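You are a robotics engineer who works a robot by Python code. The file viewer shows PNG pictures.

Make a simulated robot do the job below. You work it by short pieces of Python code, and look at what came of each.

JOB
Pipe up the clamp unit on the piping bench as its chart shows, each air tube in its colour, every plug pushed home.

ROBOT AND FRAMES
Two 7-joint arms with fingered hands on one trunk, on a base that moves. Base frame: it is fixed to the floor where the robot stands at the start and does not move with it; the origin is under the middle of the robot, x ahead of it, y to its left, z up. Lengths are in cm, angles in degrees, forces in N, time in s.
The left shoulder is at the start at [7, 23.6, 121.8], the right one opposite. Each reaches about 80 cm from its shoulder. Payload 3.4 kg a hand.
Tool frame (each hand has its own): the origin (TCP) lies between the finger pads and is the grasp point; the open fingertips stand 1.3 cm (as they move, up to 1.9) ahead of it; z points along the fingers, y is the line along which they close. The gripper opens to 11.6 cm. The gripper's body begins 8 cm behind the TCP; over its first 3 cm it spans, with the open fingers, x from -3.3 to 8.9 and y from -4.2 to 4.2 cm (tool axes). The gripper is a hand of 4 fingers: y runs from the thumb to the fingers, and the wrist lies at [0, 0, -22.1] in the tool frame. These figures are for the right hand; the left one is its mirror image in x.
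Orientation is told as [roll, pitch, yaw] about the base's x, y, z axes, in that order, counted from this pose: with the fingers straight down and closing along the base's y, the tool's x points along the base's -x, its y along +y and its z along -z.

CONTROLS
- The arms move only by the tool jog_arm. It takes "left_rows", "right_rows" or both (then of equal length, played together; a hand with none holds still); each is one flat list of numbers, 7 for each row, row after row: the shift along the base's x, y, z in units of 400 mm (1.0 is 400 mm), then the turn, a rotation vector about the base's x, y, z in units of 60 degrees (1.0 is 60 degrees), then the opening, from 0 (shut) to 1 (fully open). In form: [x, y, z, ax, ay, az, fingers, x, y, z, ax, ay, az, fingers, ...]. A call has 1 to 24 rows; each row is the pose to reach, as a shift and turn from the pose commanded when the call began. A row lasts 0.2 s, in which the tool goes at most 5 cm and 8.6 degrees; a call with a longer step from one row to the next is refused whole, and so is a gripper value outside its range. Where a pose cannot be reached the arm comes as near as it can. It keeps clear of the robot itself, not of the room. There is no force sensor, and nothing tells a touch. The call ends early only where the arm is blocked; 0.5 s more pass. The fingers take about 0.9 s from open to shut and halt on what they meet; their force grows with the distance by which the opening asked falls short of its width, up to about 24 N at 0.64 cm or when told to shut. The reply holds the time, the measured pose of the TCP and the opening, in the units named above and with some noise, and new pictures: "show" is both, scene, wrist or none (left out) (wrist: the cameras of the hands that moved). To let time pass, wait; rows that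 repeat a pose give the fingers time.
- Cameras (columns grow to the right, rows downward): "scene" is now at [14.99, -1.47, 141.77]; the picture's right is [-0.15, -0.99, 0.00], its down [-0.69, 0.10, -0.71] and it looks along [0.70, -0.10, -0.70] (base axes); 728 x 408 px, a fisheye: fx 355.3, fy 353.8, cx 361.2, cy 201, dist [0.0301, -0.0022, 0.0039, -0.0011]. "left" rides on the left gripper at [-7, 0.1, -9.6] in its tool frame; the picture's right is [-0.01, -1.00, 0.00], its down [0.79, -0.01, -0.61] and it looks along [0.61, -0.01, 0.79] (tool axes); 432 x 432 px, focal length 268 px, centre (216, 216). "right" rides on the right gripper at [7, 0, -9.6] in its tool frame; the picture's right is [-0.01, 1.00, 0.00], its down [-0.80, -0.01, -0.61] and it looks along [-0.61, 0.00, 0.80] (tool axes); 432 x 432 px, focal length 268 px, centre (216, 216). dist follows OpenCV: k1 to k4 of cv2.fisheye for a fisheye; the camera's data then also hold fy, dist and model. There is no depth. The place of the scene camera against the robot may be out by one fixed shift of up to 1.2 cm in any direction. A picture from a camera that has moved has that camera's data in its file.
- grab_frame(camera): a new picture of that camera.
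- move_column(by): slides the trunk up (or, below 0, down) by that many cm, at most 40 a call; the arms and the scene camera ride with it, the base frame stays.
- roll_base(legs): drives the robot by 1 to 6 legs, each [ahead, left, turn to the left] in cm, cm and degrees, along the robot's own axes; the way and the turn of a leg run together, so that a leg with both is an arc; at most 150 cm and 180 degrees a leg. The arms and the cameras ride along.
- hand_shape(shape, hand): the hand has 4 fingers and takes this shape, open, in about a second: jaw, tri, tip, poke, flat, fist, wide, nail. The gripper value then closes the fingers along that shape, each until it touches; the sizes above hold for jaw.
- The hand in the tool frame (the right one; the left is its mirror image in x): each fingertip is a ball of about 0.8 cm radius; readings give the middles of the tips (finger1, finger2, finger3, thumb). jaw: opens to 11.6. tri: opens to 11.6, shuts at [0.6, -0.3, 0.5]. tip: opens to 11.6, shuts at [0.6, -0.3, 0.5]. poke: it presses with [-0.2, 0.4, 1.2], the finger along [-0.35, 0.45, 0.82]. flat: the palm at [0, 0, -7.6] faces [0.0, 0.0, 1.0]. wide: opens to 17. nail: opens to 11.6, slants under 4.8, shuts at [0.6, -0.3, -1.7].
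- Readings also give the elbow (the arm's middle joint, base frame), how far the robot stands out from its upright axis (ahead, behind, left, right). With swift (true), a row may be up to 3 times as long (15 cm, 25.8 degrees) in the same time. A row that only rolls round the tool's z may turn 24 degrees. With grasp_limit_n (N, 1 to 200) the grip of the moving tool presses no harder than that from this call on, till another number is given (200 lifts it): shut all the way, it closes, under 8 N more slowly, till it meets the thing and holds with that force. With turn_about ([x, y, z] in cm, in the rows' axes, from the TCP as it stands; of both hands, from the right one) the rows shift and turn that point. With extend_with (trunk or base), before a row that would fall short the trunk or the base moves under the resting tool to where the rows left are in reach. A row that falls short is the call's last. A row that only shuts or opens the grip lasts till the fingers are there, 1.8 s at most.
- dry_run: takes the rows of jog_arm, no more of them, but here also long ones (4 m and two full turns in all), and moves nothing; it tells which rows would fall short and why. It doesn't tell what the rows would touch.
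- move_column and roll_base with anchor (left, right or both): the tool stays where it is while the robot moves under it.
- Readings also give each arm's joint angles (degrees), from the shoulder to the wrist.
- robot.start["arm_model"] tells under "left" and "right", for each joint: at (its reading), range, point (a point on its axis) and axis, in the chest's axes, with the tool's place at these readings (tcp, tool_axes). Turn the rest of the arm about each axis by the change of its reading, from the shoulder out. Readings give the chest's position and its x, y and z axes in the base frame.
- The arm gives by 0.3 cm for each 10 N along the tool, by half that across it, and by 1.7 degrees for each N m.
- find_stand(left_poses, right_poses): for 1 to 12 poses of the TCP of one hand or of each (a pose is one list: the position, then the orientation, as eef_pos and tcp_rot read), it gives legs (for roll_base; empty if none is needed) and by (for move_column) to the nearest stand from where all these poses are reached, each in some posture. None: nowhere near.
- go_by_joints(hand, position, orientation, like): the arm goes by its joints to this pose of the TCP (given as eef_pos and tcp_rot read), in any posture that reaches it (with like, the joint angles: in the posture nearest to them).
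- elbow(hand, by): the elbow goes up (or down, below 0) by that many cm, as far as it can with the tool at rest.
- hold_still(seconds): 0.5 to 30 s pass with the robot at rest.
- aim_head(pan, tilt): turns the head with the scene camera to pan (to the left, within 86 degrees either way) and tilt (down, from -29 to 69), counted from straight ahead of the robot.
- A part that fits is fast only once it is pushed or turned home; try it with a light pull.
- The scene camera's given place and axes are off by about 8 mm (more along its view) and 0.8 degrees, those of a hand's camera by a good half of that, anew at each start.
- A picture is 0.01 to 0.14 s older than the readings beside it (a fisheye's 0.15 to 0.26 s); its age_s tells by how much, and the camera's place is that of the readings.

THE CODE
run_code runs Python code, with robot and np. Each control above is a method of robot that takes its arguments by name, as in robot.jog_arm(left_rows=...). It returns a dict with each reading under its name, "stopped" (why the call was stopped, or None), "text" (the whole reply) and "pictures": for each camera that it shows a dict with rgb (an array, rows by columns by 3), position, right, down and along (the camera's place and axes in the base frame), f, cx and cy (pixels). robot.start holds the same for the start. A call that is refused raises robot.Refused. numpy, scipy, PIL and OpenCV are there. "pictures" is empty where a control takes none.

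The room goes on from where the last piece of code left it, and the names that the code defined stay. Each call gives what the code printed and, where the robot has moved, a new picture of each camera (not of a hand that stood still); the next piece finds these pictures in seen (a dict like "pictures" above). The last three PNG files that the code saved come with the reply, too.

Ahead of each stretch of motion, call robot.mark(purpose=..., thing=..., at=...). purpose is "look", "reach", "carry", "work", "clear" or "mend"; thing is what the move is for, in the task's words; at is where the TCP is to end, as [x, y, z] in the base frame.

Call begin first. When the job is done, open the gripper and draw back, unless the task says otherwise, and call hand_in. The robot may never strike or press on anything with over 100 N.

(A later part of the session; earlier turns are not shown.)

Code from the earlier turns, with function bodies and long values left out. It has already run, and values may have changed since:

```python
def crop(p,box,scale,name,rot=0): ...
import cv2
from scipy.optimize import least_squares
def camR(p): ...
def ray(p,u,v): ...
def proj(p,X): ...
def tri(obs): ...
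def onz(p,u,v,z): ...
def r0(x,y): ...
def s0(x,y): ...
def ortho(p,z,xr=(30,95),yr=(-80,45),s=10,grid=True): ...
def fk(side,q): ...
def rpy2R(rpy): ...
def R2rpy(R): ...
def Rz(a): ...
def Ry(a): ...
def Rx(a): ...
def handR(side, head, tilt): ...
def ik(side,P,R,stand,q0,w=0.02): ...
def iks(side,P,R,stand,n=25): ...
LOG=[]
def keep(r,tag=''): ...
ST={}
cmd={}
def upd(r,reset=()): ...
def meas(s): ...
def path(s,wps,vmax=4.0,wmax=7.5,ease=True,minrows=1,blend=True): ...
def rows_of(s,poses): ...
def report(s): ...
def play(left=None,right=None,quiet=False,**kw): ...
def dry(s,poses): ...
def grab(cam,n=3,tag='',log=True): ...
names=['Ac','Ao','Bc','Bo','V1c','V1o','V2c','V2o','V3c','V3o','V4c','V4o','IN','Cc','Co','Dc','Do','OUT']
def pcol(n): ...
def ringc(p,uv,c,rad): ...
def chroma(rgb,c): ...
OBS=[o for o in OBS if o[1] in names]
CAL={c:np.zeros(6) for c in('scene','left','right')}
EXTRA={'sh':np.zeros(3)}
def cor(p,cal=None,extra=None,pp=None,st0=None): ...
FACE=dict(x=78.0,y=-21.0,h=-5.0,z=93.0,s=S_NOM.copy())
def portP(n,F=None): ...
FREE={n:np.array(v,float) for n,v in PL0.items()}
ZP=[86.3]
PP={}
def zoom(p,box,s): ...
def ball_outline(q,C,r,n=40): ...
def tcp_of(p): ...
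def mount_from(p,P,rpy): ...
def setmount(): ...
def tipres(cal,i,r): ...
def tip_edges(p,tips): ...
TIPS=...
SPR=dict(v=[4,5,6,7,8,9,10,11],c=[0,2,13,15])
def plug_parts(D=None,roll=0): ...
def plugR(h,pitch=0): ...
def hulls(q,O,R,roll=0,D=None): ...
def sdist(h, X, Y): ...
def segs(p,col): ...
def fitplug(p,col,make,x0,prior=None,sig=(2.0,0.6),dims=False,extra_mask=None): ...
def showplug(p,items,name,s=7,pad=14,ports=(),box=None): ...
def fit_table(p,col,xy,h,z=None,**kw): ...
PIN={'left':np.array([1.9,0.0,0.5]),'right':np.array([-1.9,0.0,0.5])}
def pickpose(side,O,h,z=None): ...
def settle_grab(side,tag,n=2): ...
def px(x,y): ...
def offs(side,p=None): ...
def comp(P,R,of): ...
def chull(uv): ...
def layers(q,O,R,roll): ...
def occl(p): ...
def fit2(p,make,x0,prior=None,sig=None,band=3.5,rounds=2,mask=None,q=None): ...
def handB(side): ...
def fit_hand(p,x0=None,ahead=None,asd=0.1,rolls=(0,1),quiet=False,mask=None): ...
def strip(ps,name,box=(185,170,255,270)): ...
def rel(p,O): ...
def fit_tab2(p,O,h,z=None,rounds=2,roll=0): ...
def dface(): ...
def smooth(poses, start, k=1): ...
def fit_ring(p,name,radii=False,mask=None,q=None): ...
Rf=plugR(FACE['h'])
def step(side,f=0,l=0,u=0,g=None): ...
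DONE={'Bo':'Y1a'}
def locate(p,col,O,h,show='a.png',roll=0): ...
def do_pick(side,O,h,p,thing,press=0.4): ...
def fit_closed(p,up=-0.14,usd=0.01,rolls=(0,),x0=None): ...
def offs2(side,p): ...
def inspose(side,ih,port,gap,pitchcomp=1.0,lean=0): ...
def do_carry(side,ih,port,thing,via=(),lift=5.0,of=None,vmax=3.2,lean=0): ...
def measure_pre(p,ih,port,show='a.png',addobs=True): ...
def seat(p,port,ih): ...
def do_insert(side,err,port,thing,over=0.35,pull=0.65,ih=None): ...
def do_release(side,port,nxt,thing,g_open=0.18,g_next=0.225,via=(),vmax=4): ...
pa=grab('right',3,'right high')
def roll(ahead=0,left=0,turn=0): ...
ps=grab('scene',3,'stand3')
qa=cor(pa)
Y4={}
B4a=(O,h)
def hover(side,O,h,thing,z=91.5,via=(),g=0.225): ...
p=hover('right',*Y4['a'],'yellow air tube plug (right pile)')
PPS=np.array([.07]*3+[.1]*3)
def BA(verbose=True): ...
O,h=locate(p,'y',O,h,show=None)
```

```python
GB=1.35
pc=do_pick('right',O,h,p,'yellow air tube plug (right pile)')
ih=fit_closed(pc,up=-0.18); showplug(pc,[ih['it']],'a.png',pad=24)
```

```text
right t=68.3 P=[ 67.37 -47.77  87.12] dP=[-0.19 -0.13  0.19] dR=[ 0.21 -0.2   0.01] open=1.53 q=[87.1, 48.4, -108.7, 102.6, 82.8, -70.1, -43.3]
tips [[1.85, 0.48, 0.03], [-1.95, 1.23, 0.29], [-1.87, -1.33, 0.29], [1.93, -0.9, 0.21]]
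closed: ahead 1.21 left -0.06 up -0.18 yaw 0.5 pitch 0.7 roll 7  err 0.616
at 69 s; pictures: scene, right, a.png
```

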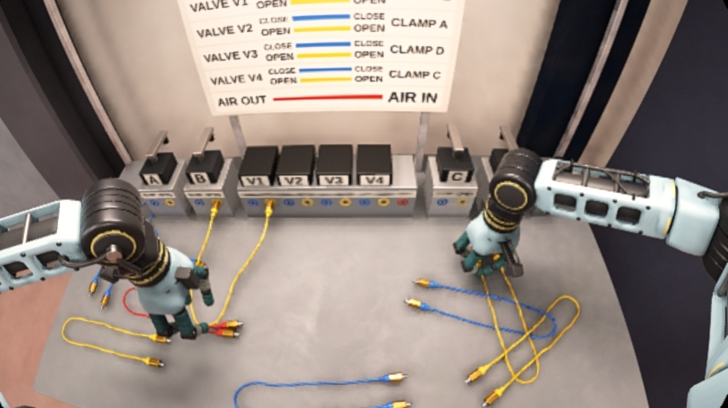

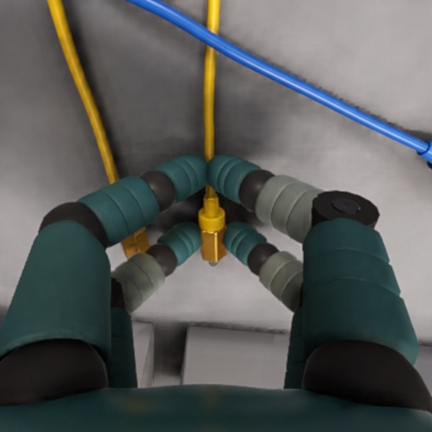

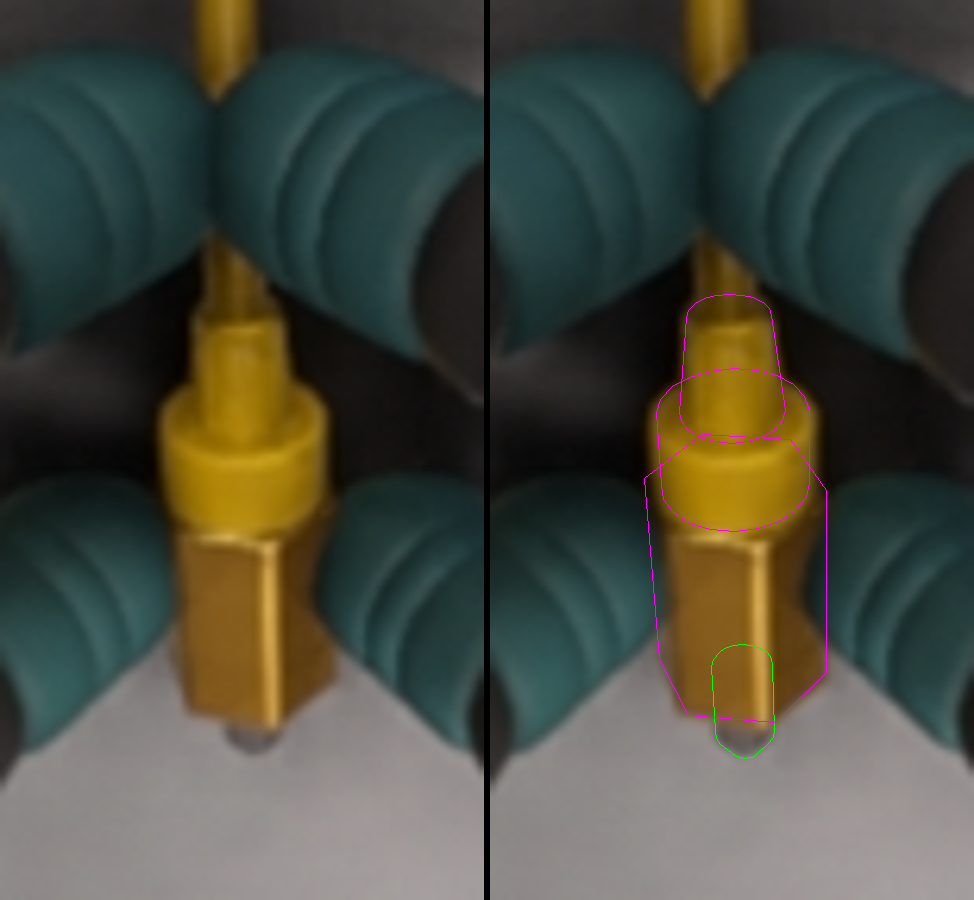

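```python
def up_prior(p):
    side=p['cam']; tz=np.mean(np.array(ST[side+'_fingertips'])[1:3,2])
    a=ZP[0]-(0.5*(tcp_of(p)[0][2]+meas(side)[0][2])-0.5); b=(0.5-tz)-0.19
    print('up by height %.2f by tips %.2f'%(a,b), tcp_of(p)[0]); return 0.5*(a+b)
ih=fit_closed(pc,up=up_prior(pc),rolls=(0.5,)); fit_hand(pc,x0=ih['x']); print('from hover',rel(pc,O))
p=do_carry('right',ih,'Co','yellow air tube plug to clamp C OPEN',lift=3.8,lean=1.5,of=np.array([-0.15,-0.05,0.0]))
ih2,err=measure_pre(p,ih,'Co')
```

```text
up by height -0.07 by tips 0.02 [ 67.34 -47.76  87.3 ]
closed: ahead 1.09 left -0.06 up -0.02 yaw 0.2 pitch -2.4 roll 7  err 0.616
in hand: ahead 0.96 left -0.05 up 0.12 yaw 0.1 pitch -3.8 roll 7  err 0.615 sd [0.03 0.   0.03 0.02 0.04] nose [ 1.96 -0.05 -0.01]
from hover [ 1.45  0.22 -0.17]
right t=70.9 P=[ 73.76 -46.42  91.5 ] dP=[-0.15 -0.18  0.07] dR=[0.1  0.09 0.  ] open=1.12 q=[90.8, 39.9, -105.1, 89.6, 89.6, -74.4, -40.2]
tips [[1.91, 0.52, 0.2], [-1.95, 1.23, 0.29], [-1.92, -1.31, 0.34], [1.91, -0.75, 0.2]]
in hand: ahead 1.10 left -0.07 up -0.21 yaw -0.6 pitch -12.6 roll 2  err 0.600 sd [0.01 0.01 0.01 0.02 0.04] nose [ 2.05 -0.09 -0.67]
ring off [-0.06 -0.06] fit 0.33 nose rel port (fwd,left,up) [-1.4  -0.12 -0.35] plug yaw/pitch vs face [ -0.71 -11.07]
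at 71 s; pictures: scene, right, a.png
```

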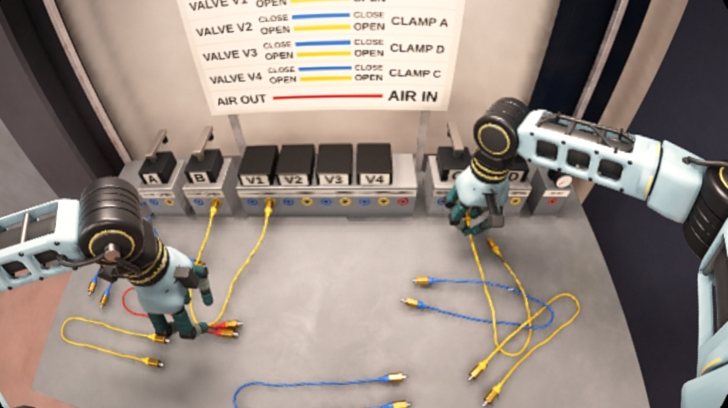

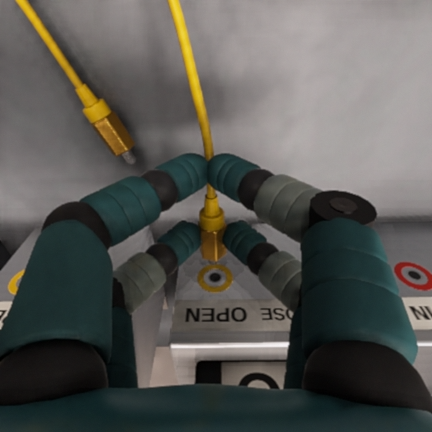

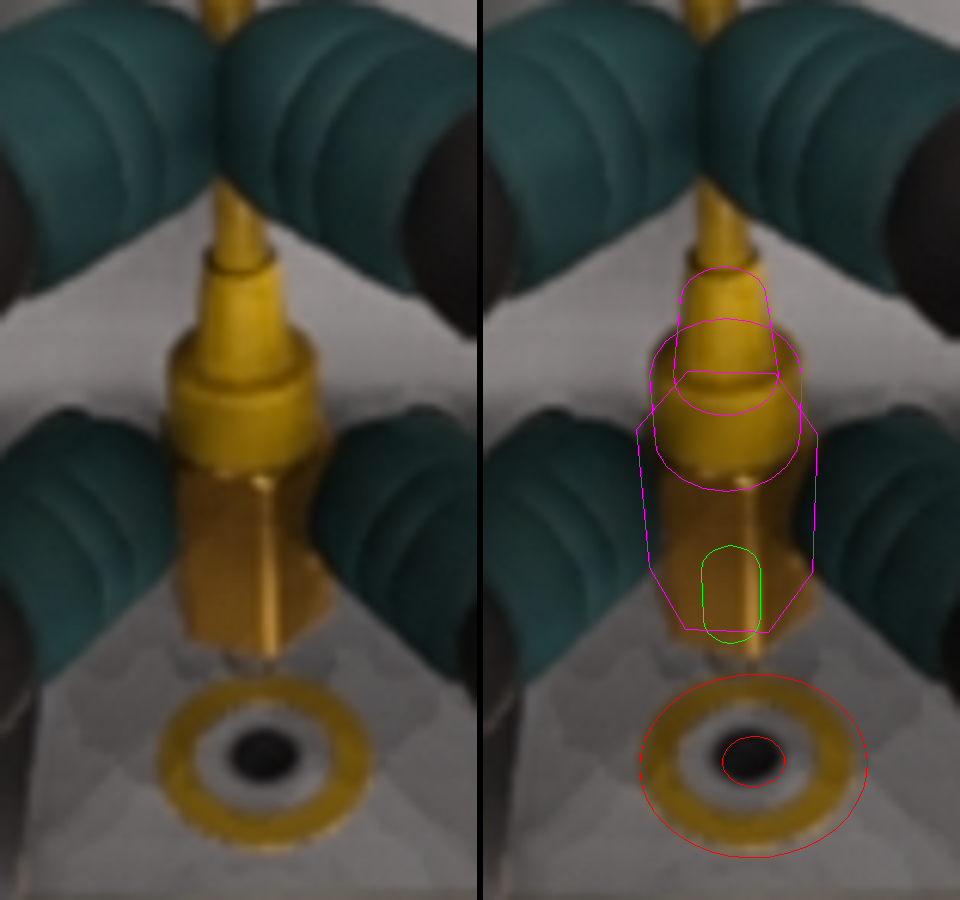

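```python
def fit_hand(p,x0=None,ahead=None,asd=0.01,rolls=(0,),quiet=False,mask=None,psd=0.25,p0=-0.15,rounds=1):
    side=p['cam']; P,R=tcp_of(p); B=R@handB(side); C=P+R@PIN[side]
    def mk(x):
        Rp=B@plugR(x[3]*10,x[4]*10); return C+B@np.array([0,x[1],x[2]])+Rp[:,0]*x[0],Rp,x[5]*30
    pri=lambda x:[(x[0]-ahead)/asd if ahead is not None else 0,(x[4]-p0)/psd]
    x0=np.array([GB,0,-0.15,0,-0.15,0] if x0 is None else x0,float)
    out=[fit2(p,mk,np.r_[x0[:5],ro],prior=pri,mask=mask,rounds=rounds) for ro in rolls]
    if not quiet and len(rolls)>1:
        for o in out: print('   ',o[0],round(o[1],3))
    x,e,sd=min(out,key=lambda b:b[1]); O,Rp,ro=mk(x)
    if not quiet: print('in hand: ahead %.2f left %.2f up %.2f yaw %.1f pitch %.1f roll %.0f  err %.3f'%(x[0],x[1],x[2],x[3]*10,x[4]*10,ro,e),'nose',(O+Rp[:,0]-C)@B)
    return dict(x=x,O=O,R=Rp,roll=ro,Ot=R.T@(O-P),Rt=R.T@Rp,it=(O,Rp,ro))
ihc=fit_hand(pc,x0=ih['x'],ahead=1.15,rolls=(-0.5,0.5))
ih2=fit_hand(p,x0=ih['x'],ahead=1.15,rolls=(-0.7,-0.3,0.3,0.7))
showplug(p,[ih2['it']],'a.png',ports=['Co'],pad=24)
strip([pc,p],'b.png',box=(175,180,255,300))
```

```text
[ 1.15 -0.05 -0.08  0.04 -0.14  0.25] 0.605
    [ 1.15 -0.05 -0.08  0.02 -0.16  0.26] 0.612
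in hand: ahead 1.15 left -0.05 up -0.08 yaw 0.4 pitch -1.4 roll 7  err 0.605 nose [ 2.14 -0.04 -0.13]
    [ 1.16 -0.05 -0.19  0.01 -0.7  -0.77] 0.623
    [ 1.16 -0.07 -0.22 -0.04 -0.77  0.16] 0.605
    [ 1.16 -0.07 -0.2  -0.05 -0.73  0.2 ] 0.6
    [ 1.16 -0.07 -0.19 -0.05 -0.69  0.25] 0.595
in hand: ahead 1.16 left -0.07 up -0.19 yaw -0.5 pitch -6.9 roll 7  err 0.595 nose [ 2.14 -0.09 -0.44]
at 71 s; pictures: a.png, b.png
```

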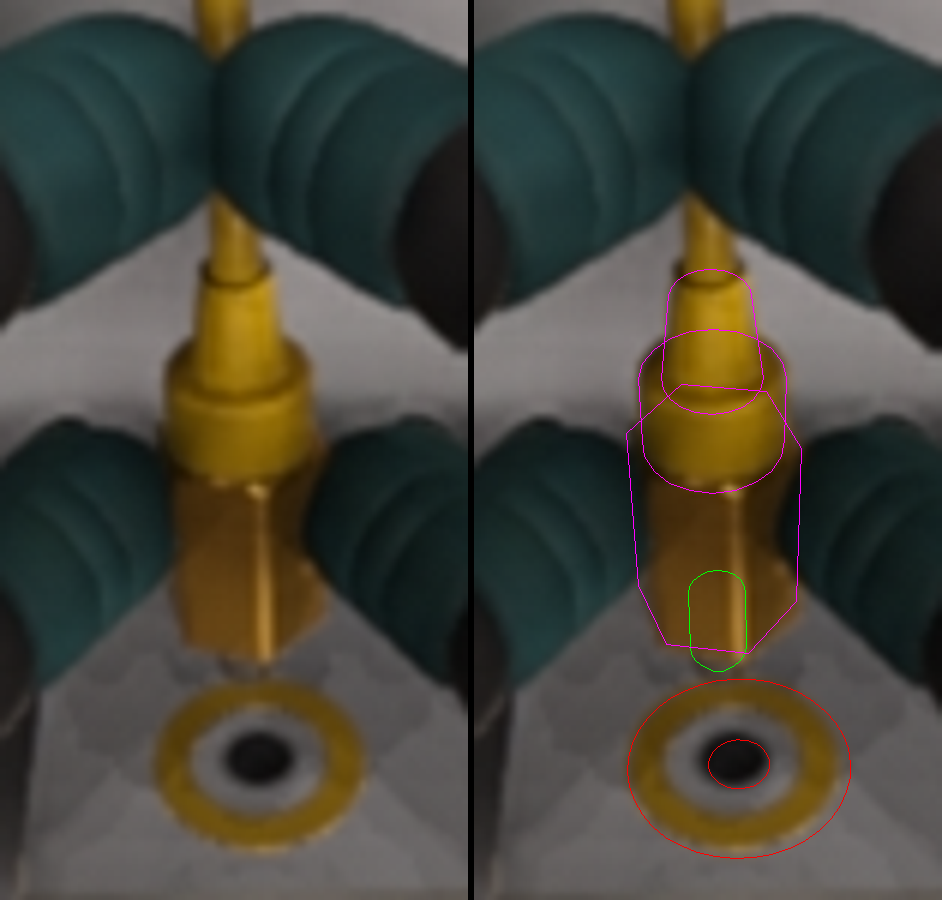

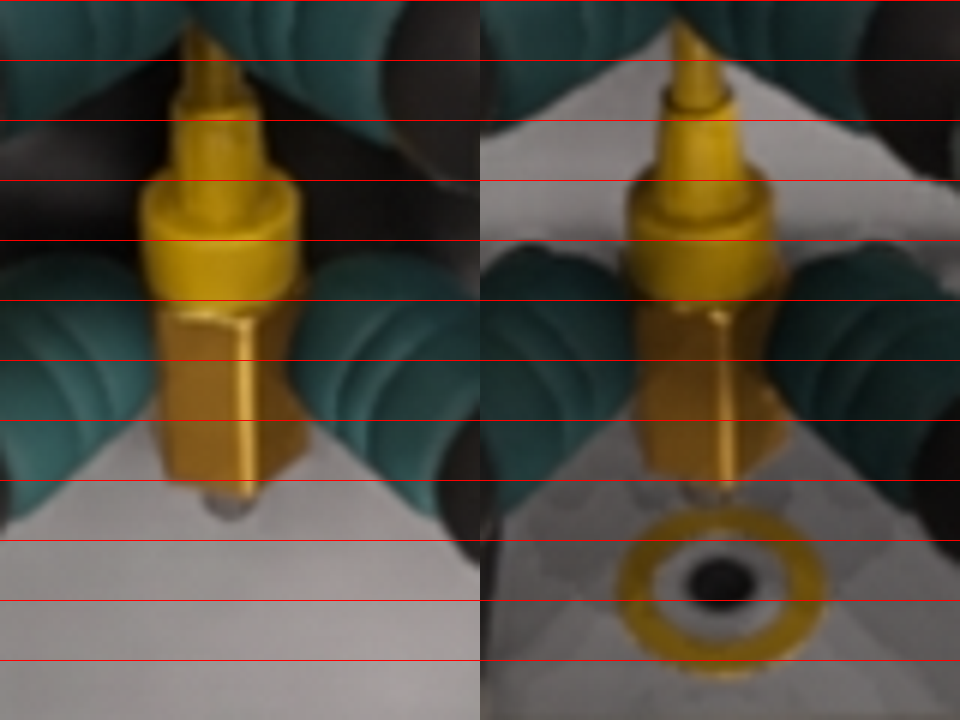

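```python
def feat(p):
    f=p['rgb'].astype(float); I=f.mean(-1); Il=cv2.GaussianBlur(I,(0,0),2.5)
    return np.stack([np.sqrt(I+6)*1.0,(f[...,0]-f[...,2])/(Il+15)*4.0,(f[...,1]-0.5*(f[...,0]+f[...,2]))/(Il+15)*8.0],-1)
def fit2(p,make,x0,prior=None,sig=None,band=3.5,rounds=2,mask=None,q=None):
    q=cor(p) if q is None else q; x=np.array(x0,float)
    sig=sig or (0.6 if p['cam']=='left' else 0.95)
    F=feat(p); oc=cv2.dilate(occl(p).astype(np.uint8),np.ones((3,3),np.uint8))>0
    if mask is not None: oc=oc|mask
    for rd in range(rounds):
        ex=1.3 if rd<rounds-1 else 0
        Fb=cv2.GaussianBlur(F,(0,0),ex) if ex else F; sg=np.hypot(sig,ex)
        O,R,ro=make(x); L=layers(q,O,R,ro); A=np.concatenate([h for n,h,_ in L if h is not None])
        bd=band+1.5*ex; lo=np.maximum(np.floor(A.min(0)-bd),0).astype(int); hi=np.minimum(np.ceil(A.max(0)+bd),431).astype(int)
        Y,X=np.mgrid[lo[1]:hi[1]+1,lo[0]:hi[0]+1].astype(float)
        dd=np.max([sdist(h,X,Y) for n,h,_ in L if h is not None and n!='tube'],0)
        keepm=(dd>-bd)&~oc[lo[1]:hi[1]+1,lo[0]:hi[0]+1]
        X=X[keepm]; Y=Y[keepm]; I=Fb[Y.astype(int),X.astype(int)]; I=I-I.mean(0)
        a0,a1=proj(q,O-R[:,0]*3.6),proj(q,O+R[:,0]*1.0); ax=(a1-a0); Ln=np.linalg.norm(ax); ax/=Ln
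        t=((X-a0[0])*ax[0]+(Y-a0[1])*ax[1])/Ln; s=(-(X-a0[0])*ax[1]+(Y-a0[1])*ax[0])/(Ln/5)
        hats=[np.clip(1-np.abs(np.clip(t,0,1.2)-c)/0.2,0,1) for c in np.arange(0,1.21,0.2)]
        sw=np.clip(s*1.5+0.5,0,1); BG=np.array([h*w for h in hats for w in (sw,1-sw)]).T
        S=lambda h:1/(1+np.exp(-np.clip(sdist(h,X,Y)*1.7/sg,-30,30)))
        def res(x):
            L={n:(h,deg) for n,h,deg in layers(q,*make(x))}; rem=np.ones(len(X)); cols=[]
            for n in ('tube','cone','crear','collar'):
                m=rem*S(L[n][0]); rem=rem-m; cols+=[m*s**j for j in range(L[n][1]+1)]
            mb=rem*S(L['brass'][0]); rem=rem-mb
            fs=[S(L['f%d'%i][0]) if L['f%d'%i][0] is not None else 0*X for i in range(6)]; tot=np.sum(fs,0)+0.02
            for f_ in fs: cols+=[mb*f_/tot,mb*f_/tot*(t-0.7)*4]
            cols+=[mb*0.02/tot,mb*((t-0.7)*4)**2]
            m=rem*S(L['nose'][0]); rem=rem-m; cols+=[m,m*s]
            Bm=np.c_[np.array(cols).T,BG*rem[:,None]]
            c=np.linalg.solve(Bm.T@Bm+0.02*np.eye(Bm.shape[1]),Bm.T@I)
            r=(Bm@c-I).ravel()/0.6
            r=np.sign(r)*np.sqrt(2*(np.sqrt(1+r*r)-1))
            return np.r_[r*0.35,prior(x) if prior else []]
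        so=least_squares(res,x,jac=lambda x:np.array([(res(x+e*4e-3)-res(x-e*4e-3))/8e-3 for e in np.eye(len(x))]).T,max_nfev=20,xtol=5e-4,ftol=2e-5); x=so.x
    return x,np.sqrt(np.mean(so.fun**2))/0.35*0.6,np.sqrt(np.diag(np.linalg.pinv(so.jac.T@so.jac)))
for i,a in ((10,1.23),(17,1.35),(19,1.35),(29,1.12)): print(LOG[i]['tag']); fit_hand(LOG[i],x0=[a,-0.08,-0.2,-0.1,-0.15,0],ahead=a,psd=1)
ihc=fit_hand(pc,x0=ih['x'],ahead=1.15,rolls=(0.3,0.7),psd=1)
ih2=fit_hand(p,x0=ih['x'],ahead=1.15,rolls=(0.3,0.7),psd=1)
showplug(p,[ih2['it']],'a.png',ports=['Co'],pad=24); showplug(pc,[ihc['it']],'b.png',pad=24)
```

```text
Y1a down
in hand: ahead 1.23 left -0.19 up -0.16 yaw -0.1 pitch -0.6 roll 4  err 0.356 nose [ 2.23 -0.19 -0.19]
Y1a regrip lifted
in hand: ahead 1.36 left -0.06 up -0.17 yaw -1.8 pitch -1.7 roll 0  err 0.412 nose [ 2.35 -0.14 -0.24]
Bo pre
in hand: ahead 1.36 left -0.07 up -0.15 yaw -1.5 pitch -2.0 roll -0  err 0.383 nose [ 2.35 -0.13 -0.23]
V1o pre
in hand: ahead 1.13 left 0.01 up -0.08 yaw -1.3 pitch -2.4 roll -2  err 0.407 nose [ 2.12 -0.04 -0.17]
    [ 1.14 -0.05 -0.06  0.04 -0.11  0.27] 0.369
    [ 1.14 -0.05 -0.06  0.04 -0.1   0.27] 0.366
in hand: ahead 1.14 left -0.05 up -0.06 yaw 0.4 pitch -1.0 roll 8  err 0.366 nose [ 2.14 -0.04 -0.1 ]
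    [ 1.16 -0.05 -0.16  0.02 -0.25  0.34] 0.39
    [ 1.16 -0.05 -0.16  0.02 -0.24  0.35] 0.388
in hand: ahead 1.16 left -0.05 up -0.16 yaw 0.2 pitch -2.4 roll 10  err 0.388 nose [ 2.16 -0.04 -0.25]
at 71 s; pictures: a.png, b.png
```

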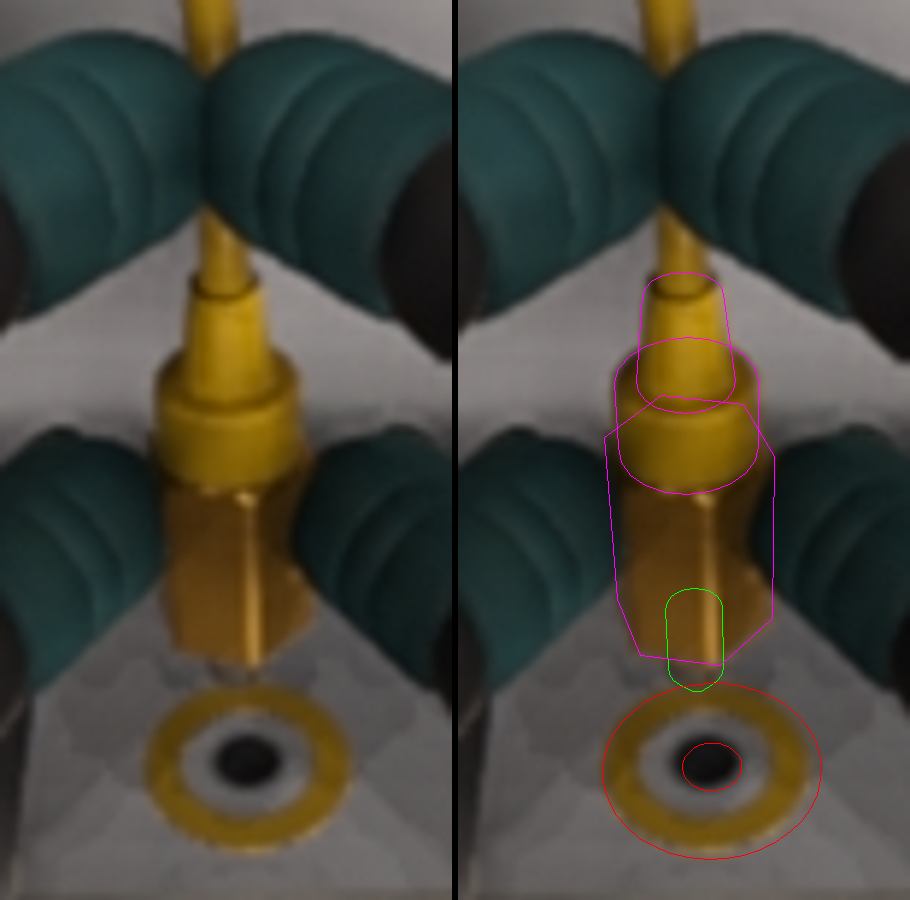

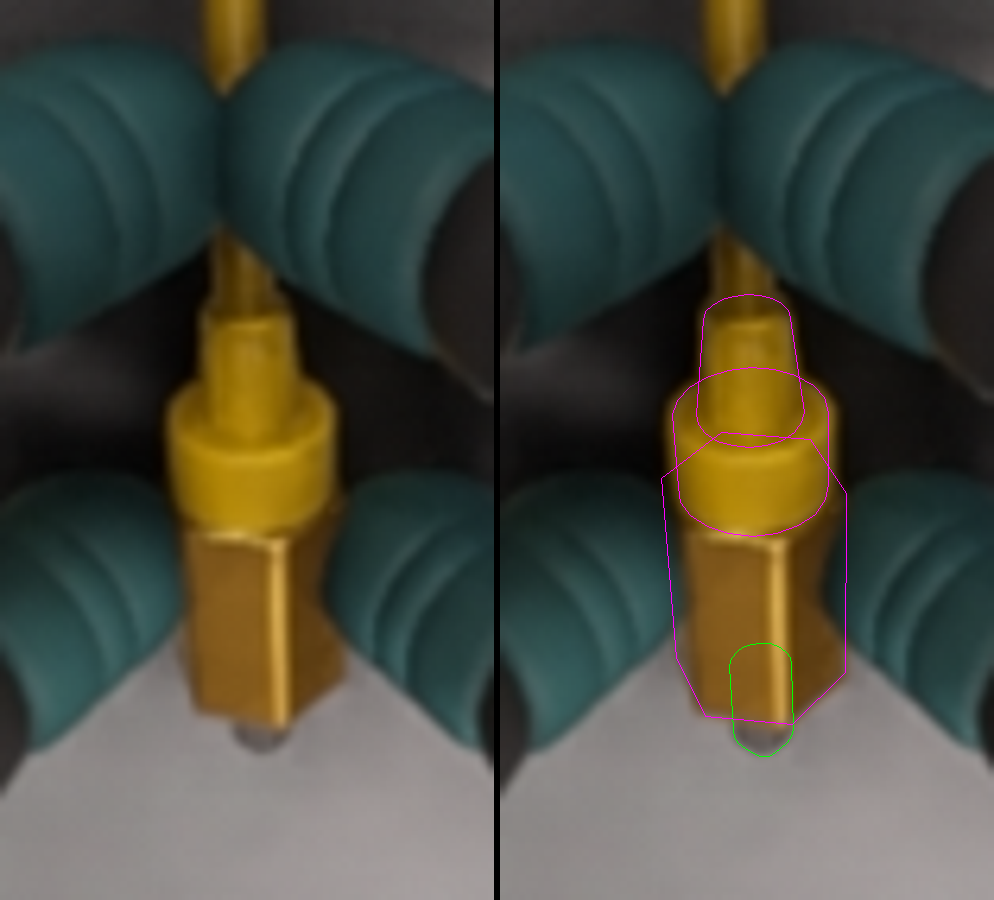

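```python
def measure_pre(p,ih,port,show='a.png',addobs=True,ahead=None):
    ro=ih['x'][5]
    ih2=fit_hand(p,x0=ih['x'],ahead=ih['x'][0] if ahead is None else ahead,rolls=(ro-0.25,ro+0.25),psd=0.6)
    q=cor(p); H=hulls(q,*ih2['it']); m=np.zeros((432,432),np.uint8)
    for h_ in H.values(): cv2.fillConvexPoly(m,np.round(h_).astype(np.int32),1)
    m=cv2.dilate(m,np.ones((3,3),np.uint8))>0
    uv,x,e=fit_ring(p,port,mask=m)
    if addobs: OBS.append((p['id'],port,*uv,0.3))
    o,dv=ray(q,*uv); C=portP(port); Q=o+dv*((C-o)@dv)
    err=(ih2['O']+ih2['R'][:,0]-Q)@Rf
    print('ring off',x[:2],'fit',round(e,2),'nose rel port (fwd,left,up)',err,'plug yaw/pitch vs face',np.degrees((Rf.T@ih2['R'][:,0])[1:]))
    if show: showplug(p,[ih2['it']],show,ports=[port],pad=24)
    return ih2,err
ih2,err=measure_pre(p,ih2,'Co',addobs=False,show=None,ahead=1.18)
ok=do_insert('right',err,'Co','yellow plug into clamp C OPEN',ih=ih2); print(ok)
ps=grab('scene',3,'Co in')
ortho(cor(ps),ZP[0]-0.3,xr=(38,88),yr=(-78,-10),s=18).save('o.png')
```

```text
[ 1.19 -0.05 -0.19  0.02 -0.22  0.34] 0.378
    [ 1.19 -0.05 -0.19  0.01 -0.22  0.34] 0.375
in hand: ahead 1.19 left -0.05 up -0.19 yaw 0.1 pitch -2.2 roll 10  err 0.375 nose [ 2.19 -0.05 -0.27]
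ring off [-0.06 -0.06] fit 0.31 nose rel port (fwd,left,up) [-1.27 -0.07  0.05] plug yaw/pitch vs face [ 0.  -0.7]
right t=72.8 P=[ 76.06 -46.39  91.52] dP=[-0.47 -0.01  0.14] dR=[ 0.12  0.29 -0.1 ] open=1.07 q=[89.5, 35.6, -103.8, 81.0, 90.9, -75.1, -44.5]
gap when pushed -0.03
right t=74.1 P=[ 75.91 -46.47  91.44] dP=[ 0.03 -0.14  0.06] dR=[-0.02 -0.2  -0.1 ] open=1.07 q=[89.7, 36.6, -103.9, 83.0, 90.1, -74.7, -43.4]
gap when pulled -0.02
True
at 74 s; pictures: scene, right, a.png, o.png
```

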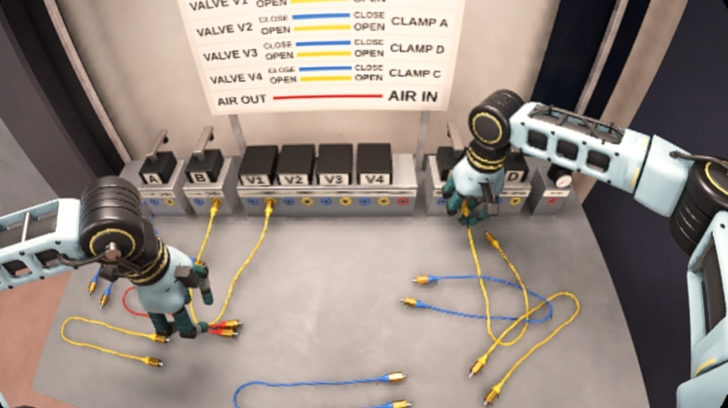

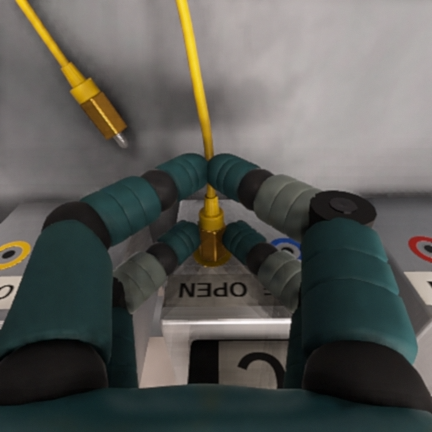

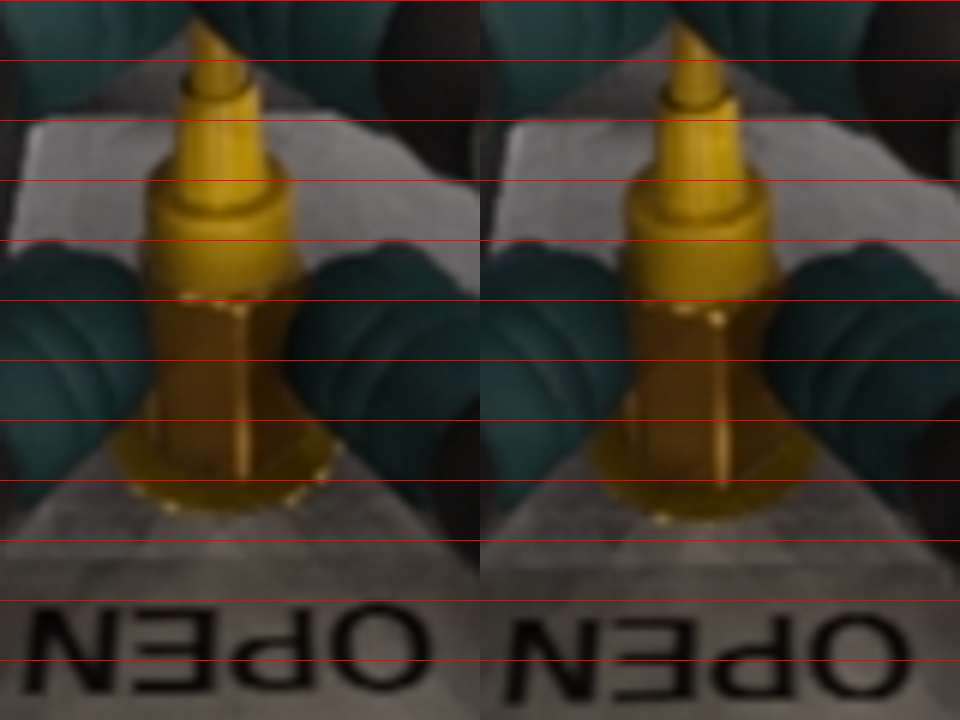

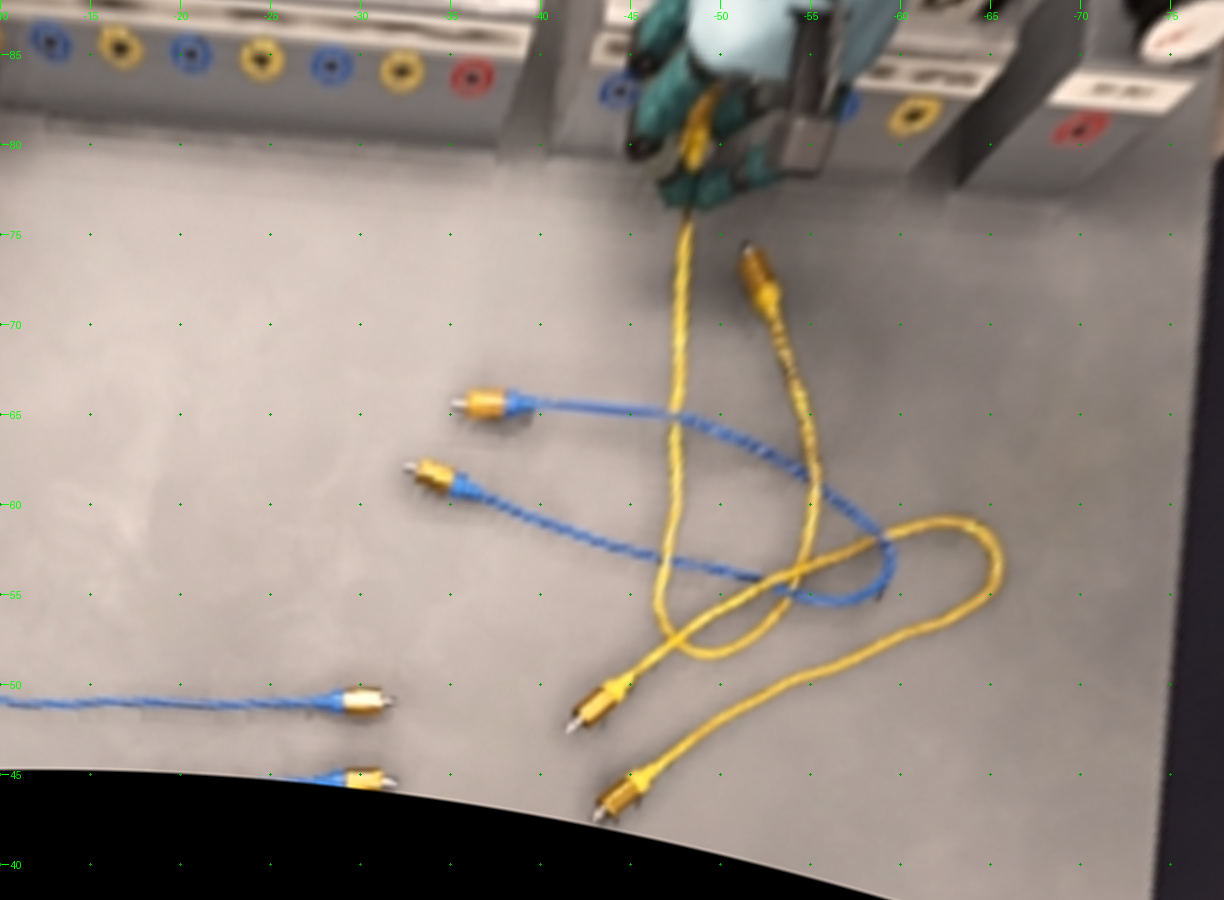

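```python
DONE['Co']='Y4a'
def scene_plug(ps,col,xy,h,show=None):
    O_,h_,e=fit_table(ps,col,xy,h,sig=(2,1.0)); print('scene plug',O_,round(h_,1),round(e,2))
    if show: showplug(ps,[(O_,plugR(h_),0)],show,s=12,pad=10)
    return O_,h_
Oe,he=scene_plug(ps,'b',(65.4,-36),89)
pr=do_release('right','Co',pickpose('right',Oe,he,z=91.8),'blue air tube plug (right pile)',via=[(np.array([69,-43,94.5]),handR('right',35,0),None)])
p=grab('right',4,'B4a near2'); O,h=locate(p,'b',Oe,he)
```

```text
scene plug [ 65.36 -35.93  86.64] 90.4 0.12
right t=78.5 P=[ 65.46 -39.29  91.58] dP=[ 0.08 -0.11 -0.22] dR=[-0.3   0.1  -0.15] open=2.47 q=[92.0, 39.0, -106.5, 109.0, 86.3, -75.3, -114.9]
plug [ 65.56 -35.4   86.64] 85.5 err 0.33 rel [ 1.82 -0.31 -4.64]
at 79 s; pictures: scene, right, a.png
```

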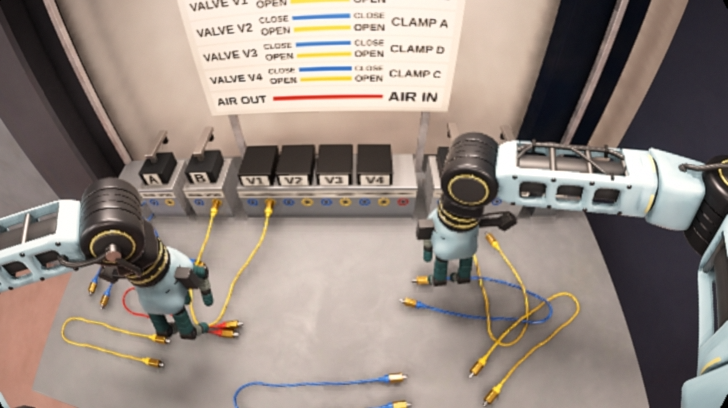

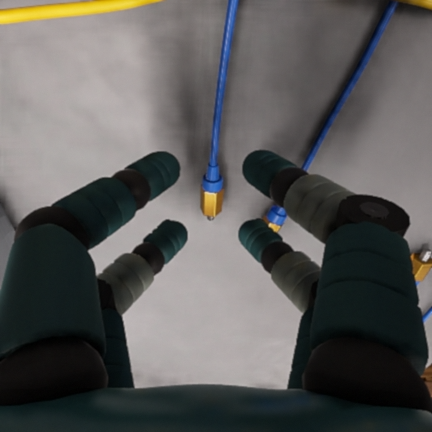

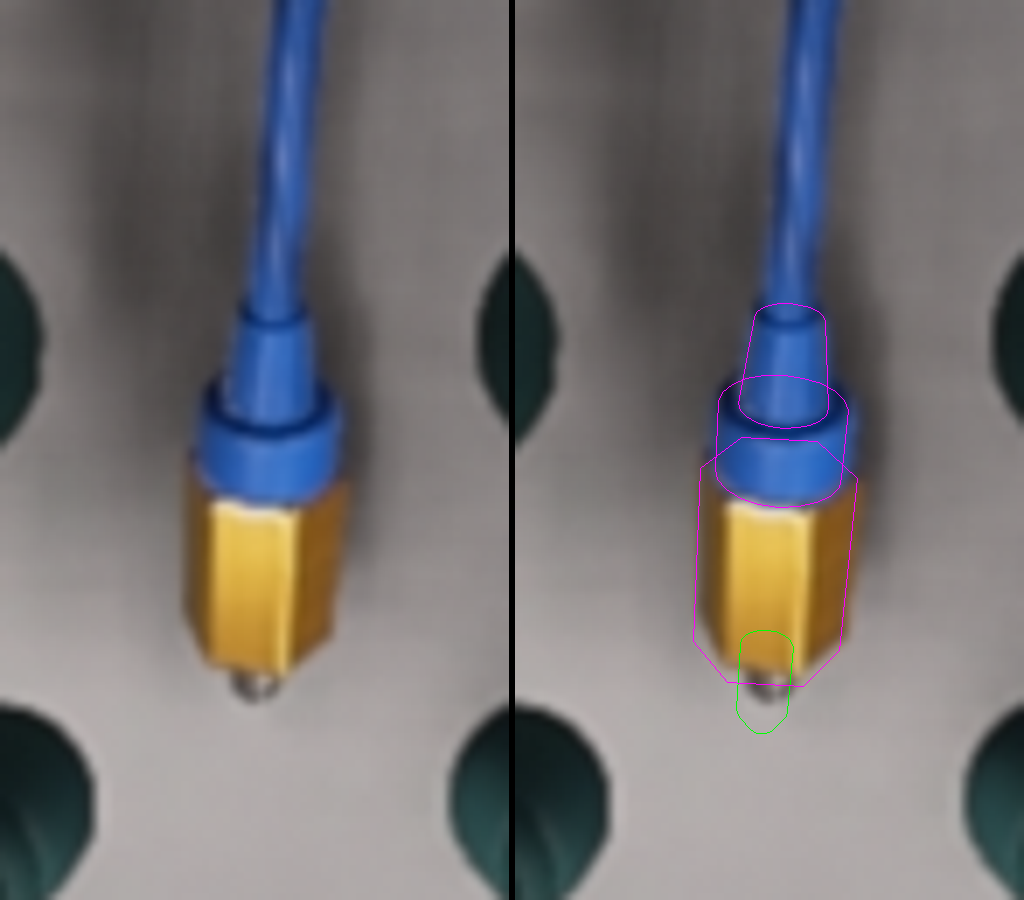

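```python
def fit_tab3(p,O,h,pitch=0,roll=0):
    def mk(x):
        pt=x[3]*10; z=ZP[0]+max(0,1.96*np.sin(np.radians(pt)))
        return np.array([O[0]+x[0],O[1]+x[1],z]),plugR(h+x[2]*10,pt),x[4]*30
    x,e,sd=fit2(p,mk,[0.01,0.01,0.01,pitch/10,roll/30],rounds=1)
    return mk(x),h+x[2]*10,x[3]*10,e
def locate(p,col,O,h,show='a.png',roll=0):
    O,h,e=fit_table(p,col,O,h,sig=(3.0,1.5,0.7))
    res=[fit_tab3(p,O,h,pt,roll) for pt in (0,-8)]
    it,h,pt,e=min(res,key=lambda r:r[3]); O=it[0]
    print('plug',O,'heading %.1f pitch %.1f roll %.0f err %.3f'%(h,pt,it[2],e),'rel',rel(p,O),[round(r[2],1) for r in res])
    if show: showplug(p,[it],show,pad=25)
    LAST.update(pitch=pt,roll=it[2])
    return O,h
LAST={}
O,h=locate(p,'b',O,h)
```

```text
plug [ 65.49 -35.62  86.64] heading 86.6 pitch -6.9 roll 8 err 0.272 rel [ 1.6  -0.24 -4.64] [np.float64(-6.9), np.float64(-6.8)]
at 79 s; pictures: a.png
```

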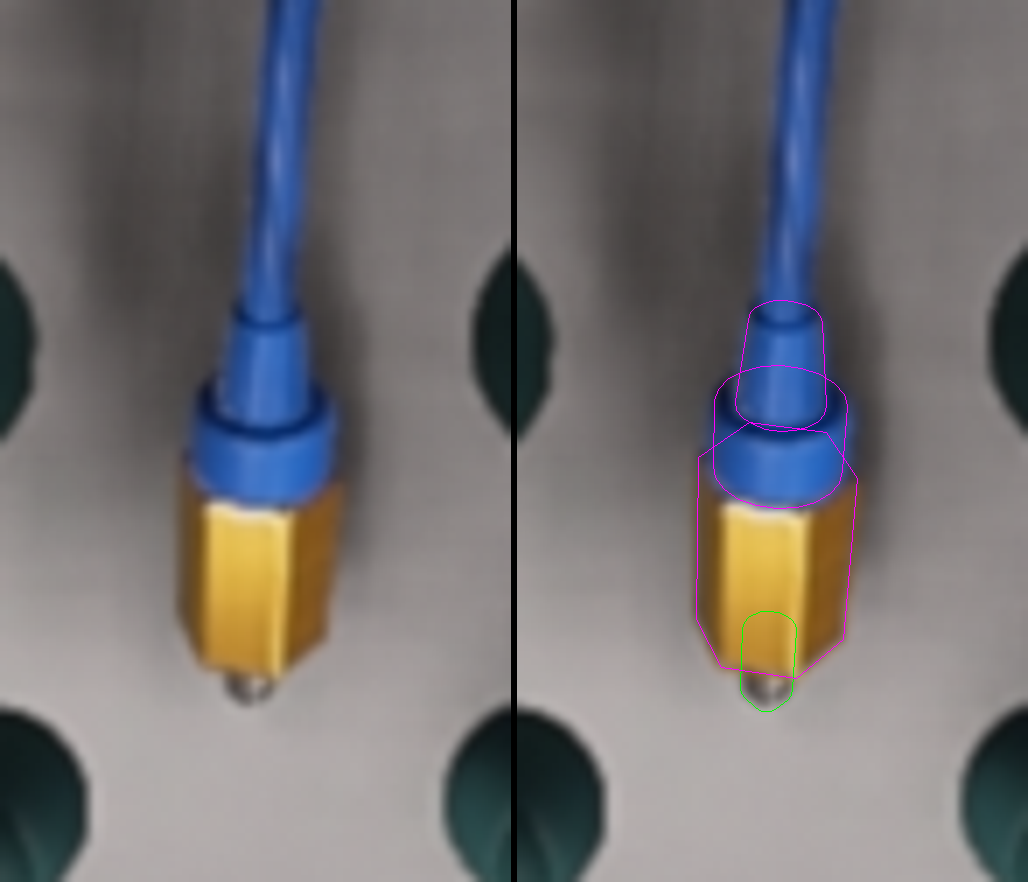

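```python
GB=1.42
def fit_closed(p,up=None,usd=0.01,rolls=(-0.4,0,0.4),pitch=0):
    side=p['cam']; P,R=tcp_of(p); B=R@handB(side); C=P+R@PIN[side]
    if up is None: up=up_prior(p)+max(0,-1.35*np.sin(np.radians(pitch)))
    def mk(x):
        Rp=B@plugR(x[3]*10,x[4]*10); return C+B@np.array([0,x[1],x[2]])+Rp[:,0]*x[0],Rp,x[5]*30
    pri=lambda x:[(x[2]-up)/usd,(x[4]-pitch/10)/0.8]
    x,e,sd=fit2(p,mk,[1.3,0,up,0,pitch/10,0],prior=pri,rounds=2)
    x,e,sd=min([fit2(p,mk,np.r_[x[:5],ro],prior=pri,rounds=1) for ro in rolls],key=lambda b:b[1]); O,Rp,ro=mk(x)
    print('closed: ahead %.2f left %.2f up %.2f yaw %.1f pitch %.1f roll %.0f  err %.3f'%(x[0],x[1],x[2],x[3]*10,x[4]*10,ro,e))
    return dict(x=x,O=O,R=Rp,roll=ro,Ot=R.T@(O-P),Rt=R.T@Rp,it=(O,Rp,ro))
pc=do_pick('right',O,h,p,'blue air tube plug (right pile)')
ih=fit_closed(pc,pitch=-7); print('from hover',rel(pc,O)); showplug(pc,[ih['it']],'a.png',pad=24)
```

```text
right t=80.8 P=[ 65.43 -38.98  87.26] dP=[0.03 0.03 0.28] dR=[ 0.18 -0.3   0.04] open=0.92 q=[86.8, 37.3, -108.4, 105.8, 81.4, -70.7, -111.4]
tips [[1.91, 0.84, 0.17], [-1.94, 1.31, 0.43], [-1.97, -1.36, 0.35], [1.87, -0.7, 0.32]]
up by height -0.19 by tips -0.08 [ 65.46 -38.87  87.41]
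closed: ahead 1.12 left -0.02 up 0.03 yaw -0.8 pitch -9.2 roll 6  err 0.372
from hover [ 1.34  0.15 -0.29]
at 81 s; pictures: scene, right, a.png
```

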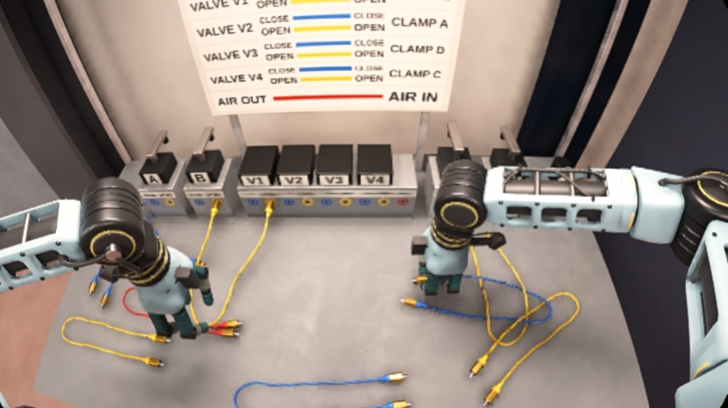

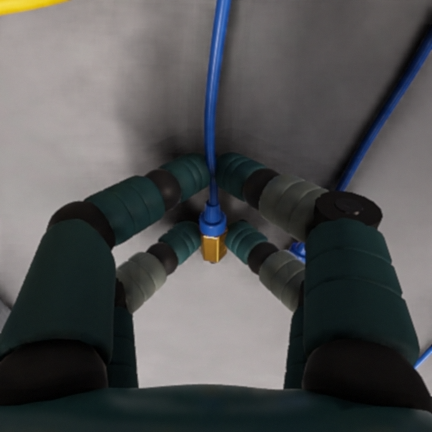

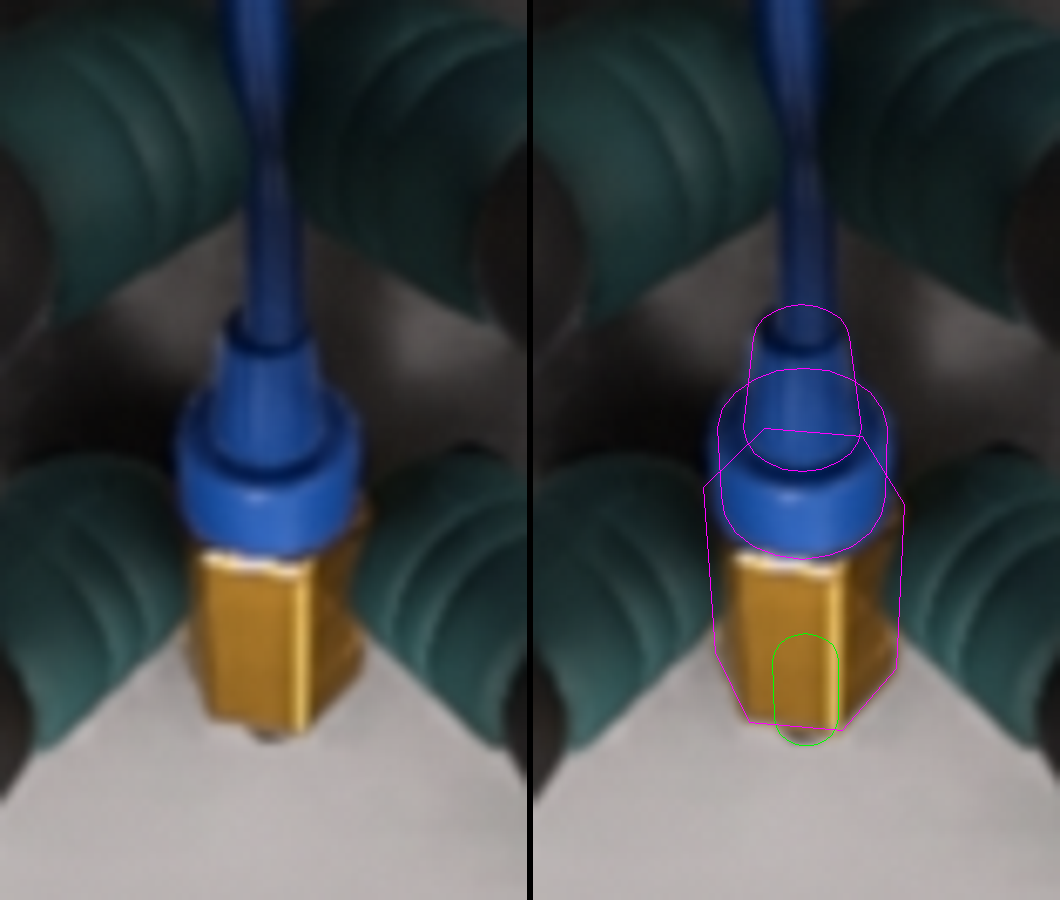

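```python
def do_carry(side,ih,port,thing,via=(),lift=5.0,of=None,vmax=3.2,lean=0,pc=1.0,back=2.5):
    P,R=inspose(side,ih,port,2.3,pitchcomp=pc,lean=lean)
    robot.mark(purpose="carry", thing=thing, at=[float(x) for x in P+dface()*2.3])
    if of is not None: P=P-of
    P0,R0=cmd[side]['P'].copy(),cmd[side]['R']; g=cmd[side]['g']
    first=[(P0+[0,0,0.9],R0,g),(P0+[0,0,2.2],R0,g)]
    sv=dict(cmd[side]); cmd[side]=dict(P=first[-1][0],R=R0,g=g)
    wps=([(P0+[0,0,lift],R0,g)] if lift else [])+list(via)+[(P-dface()*back+[0,0,0.3*back],R,g),(P,R,g)]
    rest=smooth(path(side,wps,vmax=vmax,wmax=7.5),first[-1][0]); cmd[side]=sv
    rows=first+rest
    d=dry(side,rows)
    if not d.startswith('every row'): print(d); return None
    if len(rows)>24:
        d=dry(side,rows[::2] if len(rows)%2 else rows[1::2])
        if not d.startswith('every row'): print(d); return None
    play(**{side:rows}); print('tips',ST[side+'_fingertips'])
    return grab(side,3,port+' pre')
ih=fit_hand(pc,x0=ih['x'],ahead=1.22,rolls=(ih['x'][5],),psd=1,p0=-0.9)
p=do_carry('right',ih,'Cc','blue air tube plug to clamp C CLOSE',lift=4.5,of=np.array([-0.1,-0.05,0.0]),via=[(np.array([69,-40,93]),handR('right',30,4),None)])
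def measure_pre(p,ih,port,show='a.png',addobs=True,ahead=None):
    ro=ih['x'][5]; ah=ih['x'][0] if ahead is None else ahead
    ih2=fit_hand(p,x0=ih['x'],ahead=ah,rolls=(ro,),psd=0.6,p0=ih['x'][4],rounds=2,quiet=True)
    ih2=fit_hand(p,x0=ih2['x'],ahead=ah,rolls=(ro-0.3,ro+0.3),psd=0.6,p0=ih['x'][4])
    q=cor(p); H=hulls(q,*ih2['it']); m=np.zeros((432,432),np.uint8)
    for h_ in H.values(): cv2.fillConvexPoly(m,np.round(h_).astype(np.int32),1)
    m=cv2.dilate(m,np.ones((3,3),np.uint8))>0
    uv,x,e=fit_ring(p,port,mask=m)
    if addobs: OBS.append((p['id'],port,*uv,0.3))
    o,dv=ray(q,*uv); C=portP(port); Q=o+dv*((C-o)@dv)
    err=(ih2['O']+ih2['R'][:,0]-Q)@Rf
    print('ring off',x[:2],'fit',round(e,2),'nose rel port (fwd,left,up)',err,'plug yaw/pitch vs face',np.degrees((Rf.T@ih2['R'][:,0])[1:]))
    if show: showplug(p,[ih2['it']],show,ports=[port],pad=24)
    return ih2,err
ih2,err=measure_pre(p,ih,'Cc')
```

```text
in hand: ahead 1.22 left -0.02 up -0.05 yaw -0.7 pitch -8.5 roll 6  err 0.379 nose [ 2.19 -0.05 -0.38]
right t=85.5 P=[ 74.17 -42.35  91.28] dP=[ 0.14 -0.06 -0.01] dR=[ 0.16 -0.28 -0.33] open=0.88 q=[89.2, 36.9, -103.8, 93.8, 82.0, -71.7, -31.7]
tips [[1.91, 0.84, 0.17], [-1.94, 1.31, 0.43], [-1.97, -1.36, 0.35], [1.86, -0.71, 0.33]]
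    [ 1.22 -0.01 -0.02 -0.1  -0.7   0.22] 0.42
    [ 1.22 -0.02 -0.02 -0.12 -0.68  0.22] 0.421
in hand: ahead 1.22 left -0.01 up -0.02 yaw -1.0 pitch -7.0 roll 7  err 0.420 nose [ 2.21 -0.05 -0.29]
ring off [ 0.07 -0.02] fit 0.32 nose rel port (fwd,left,up) [-1.13 -0.06  0.27] plug yaw/pitch vs face [-0.53  0.32]
at 86 s; pictures: scene, right, a.png
```

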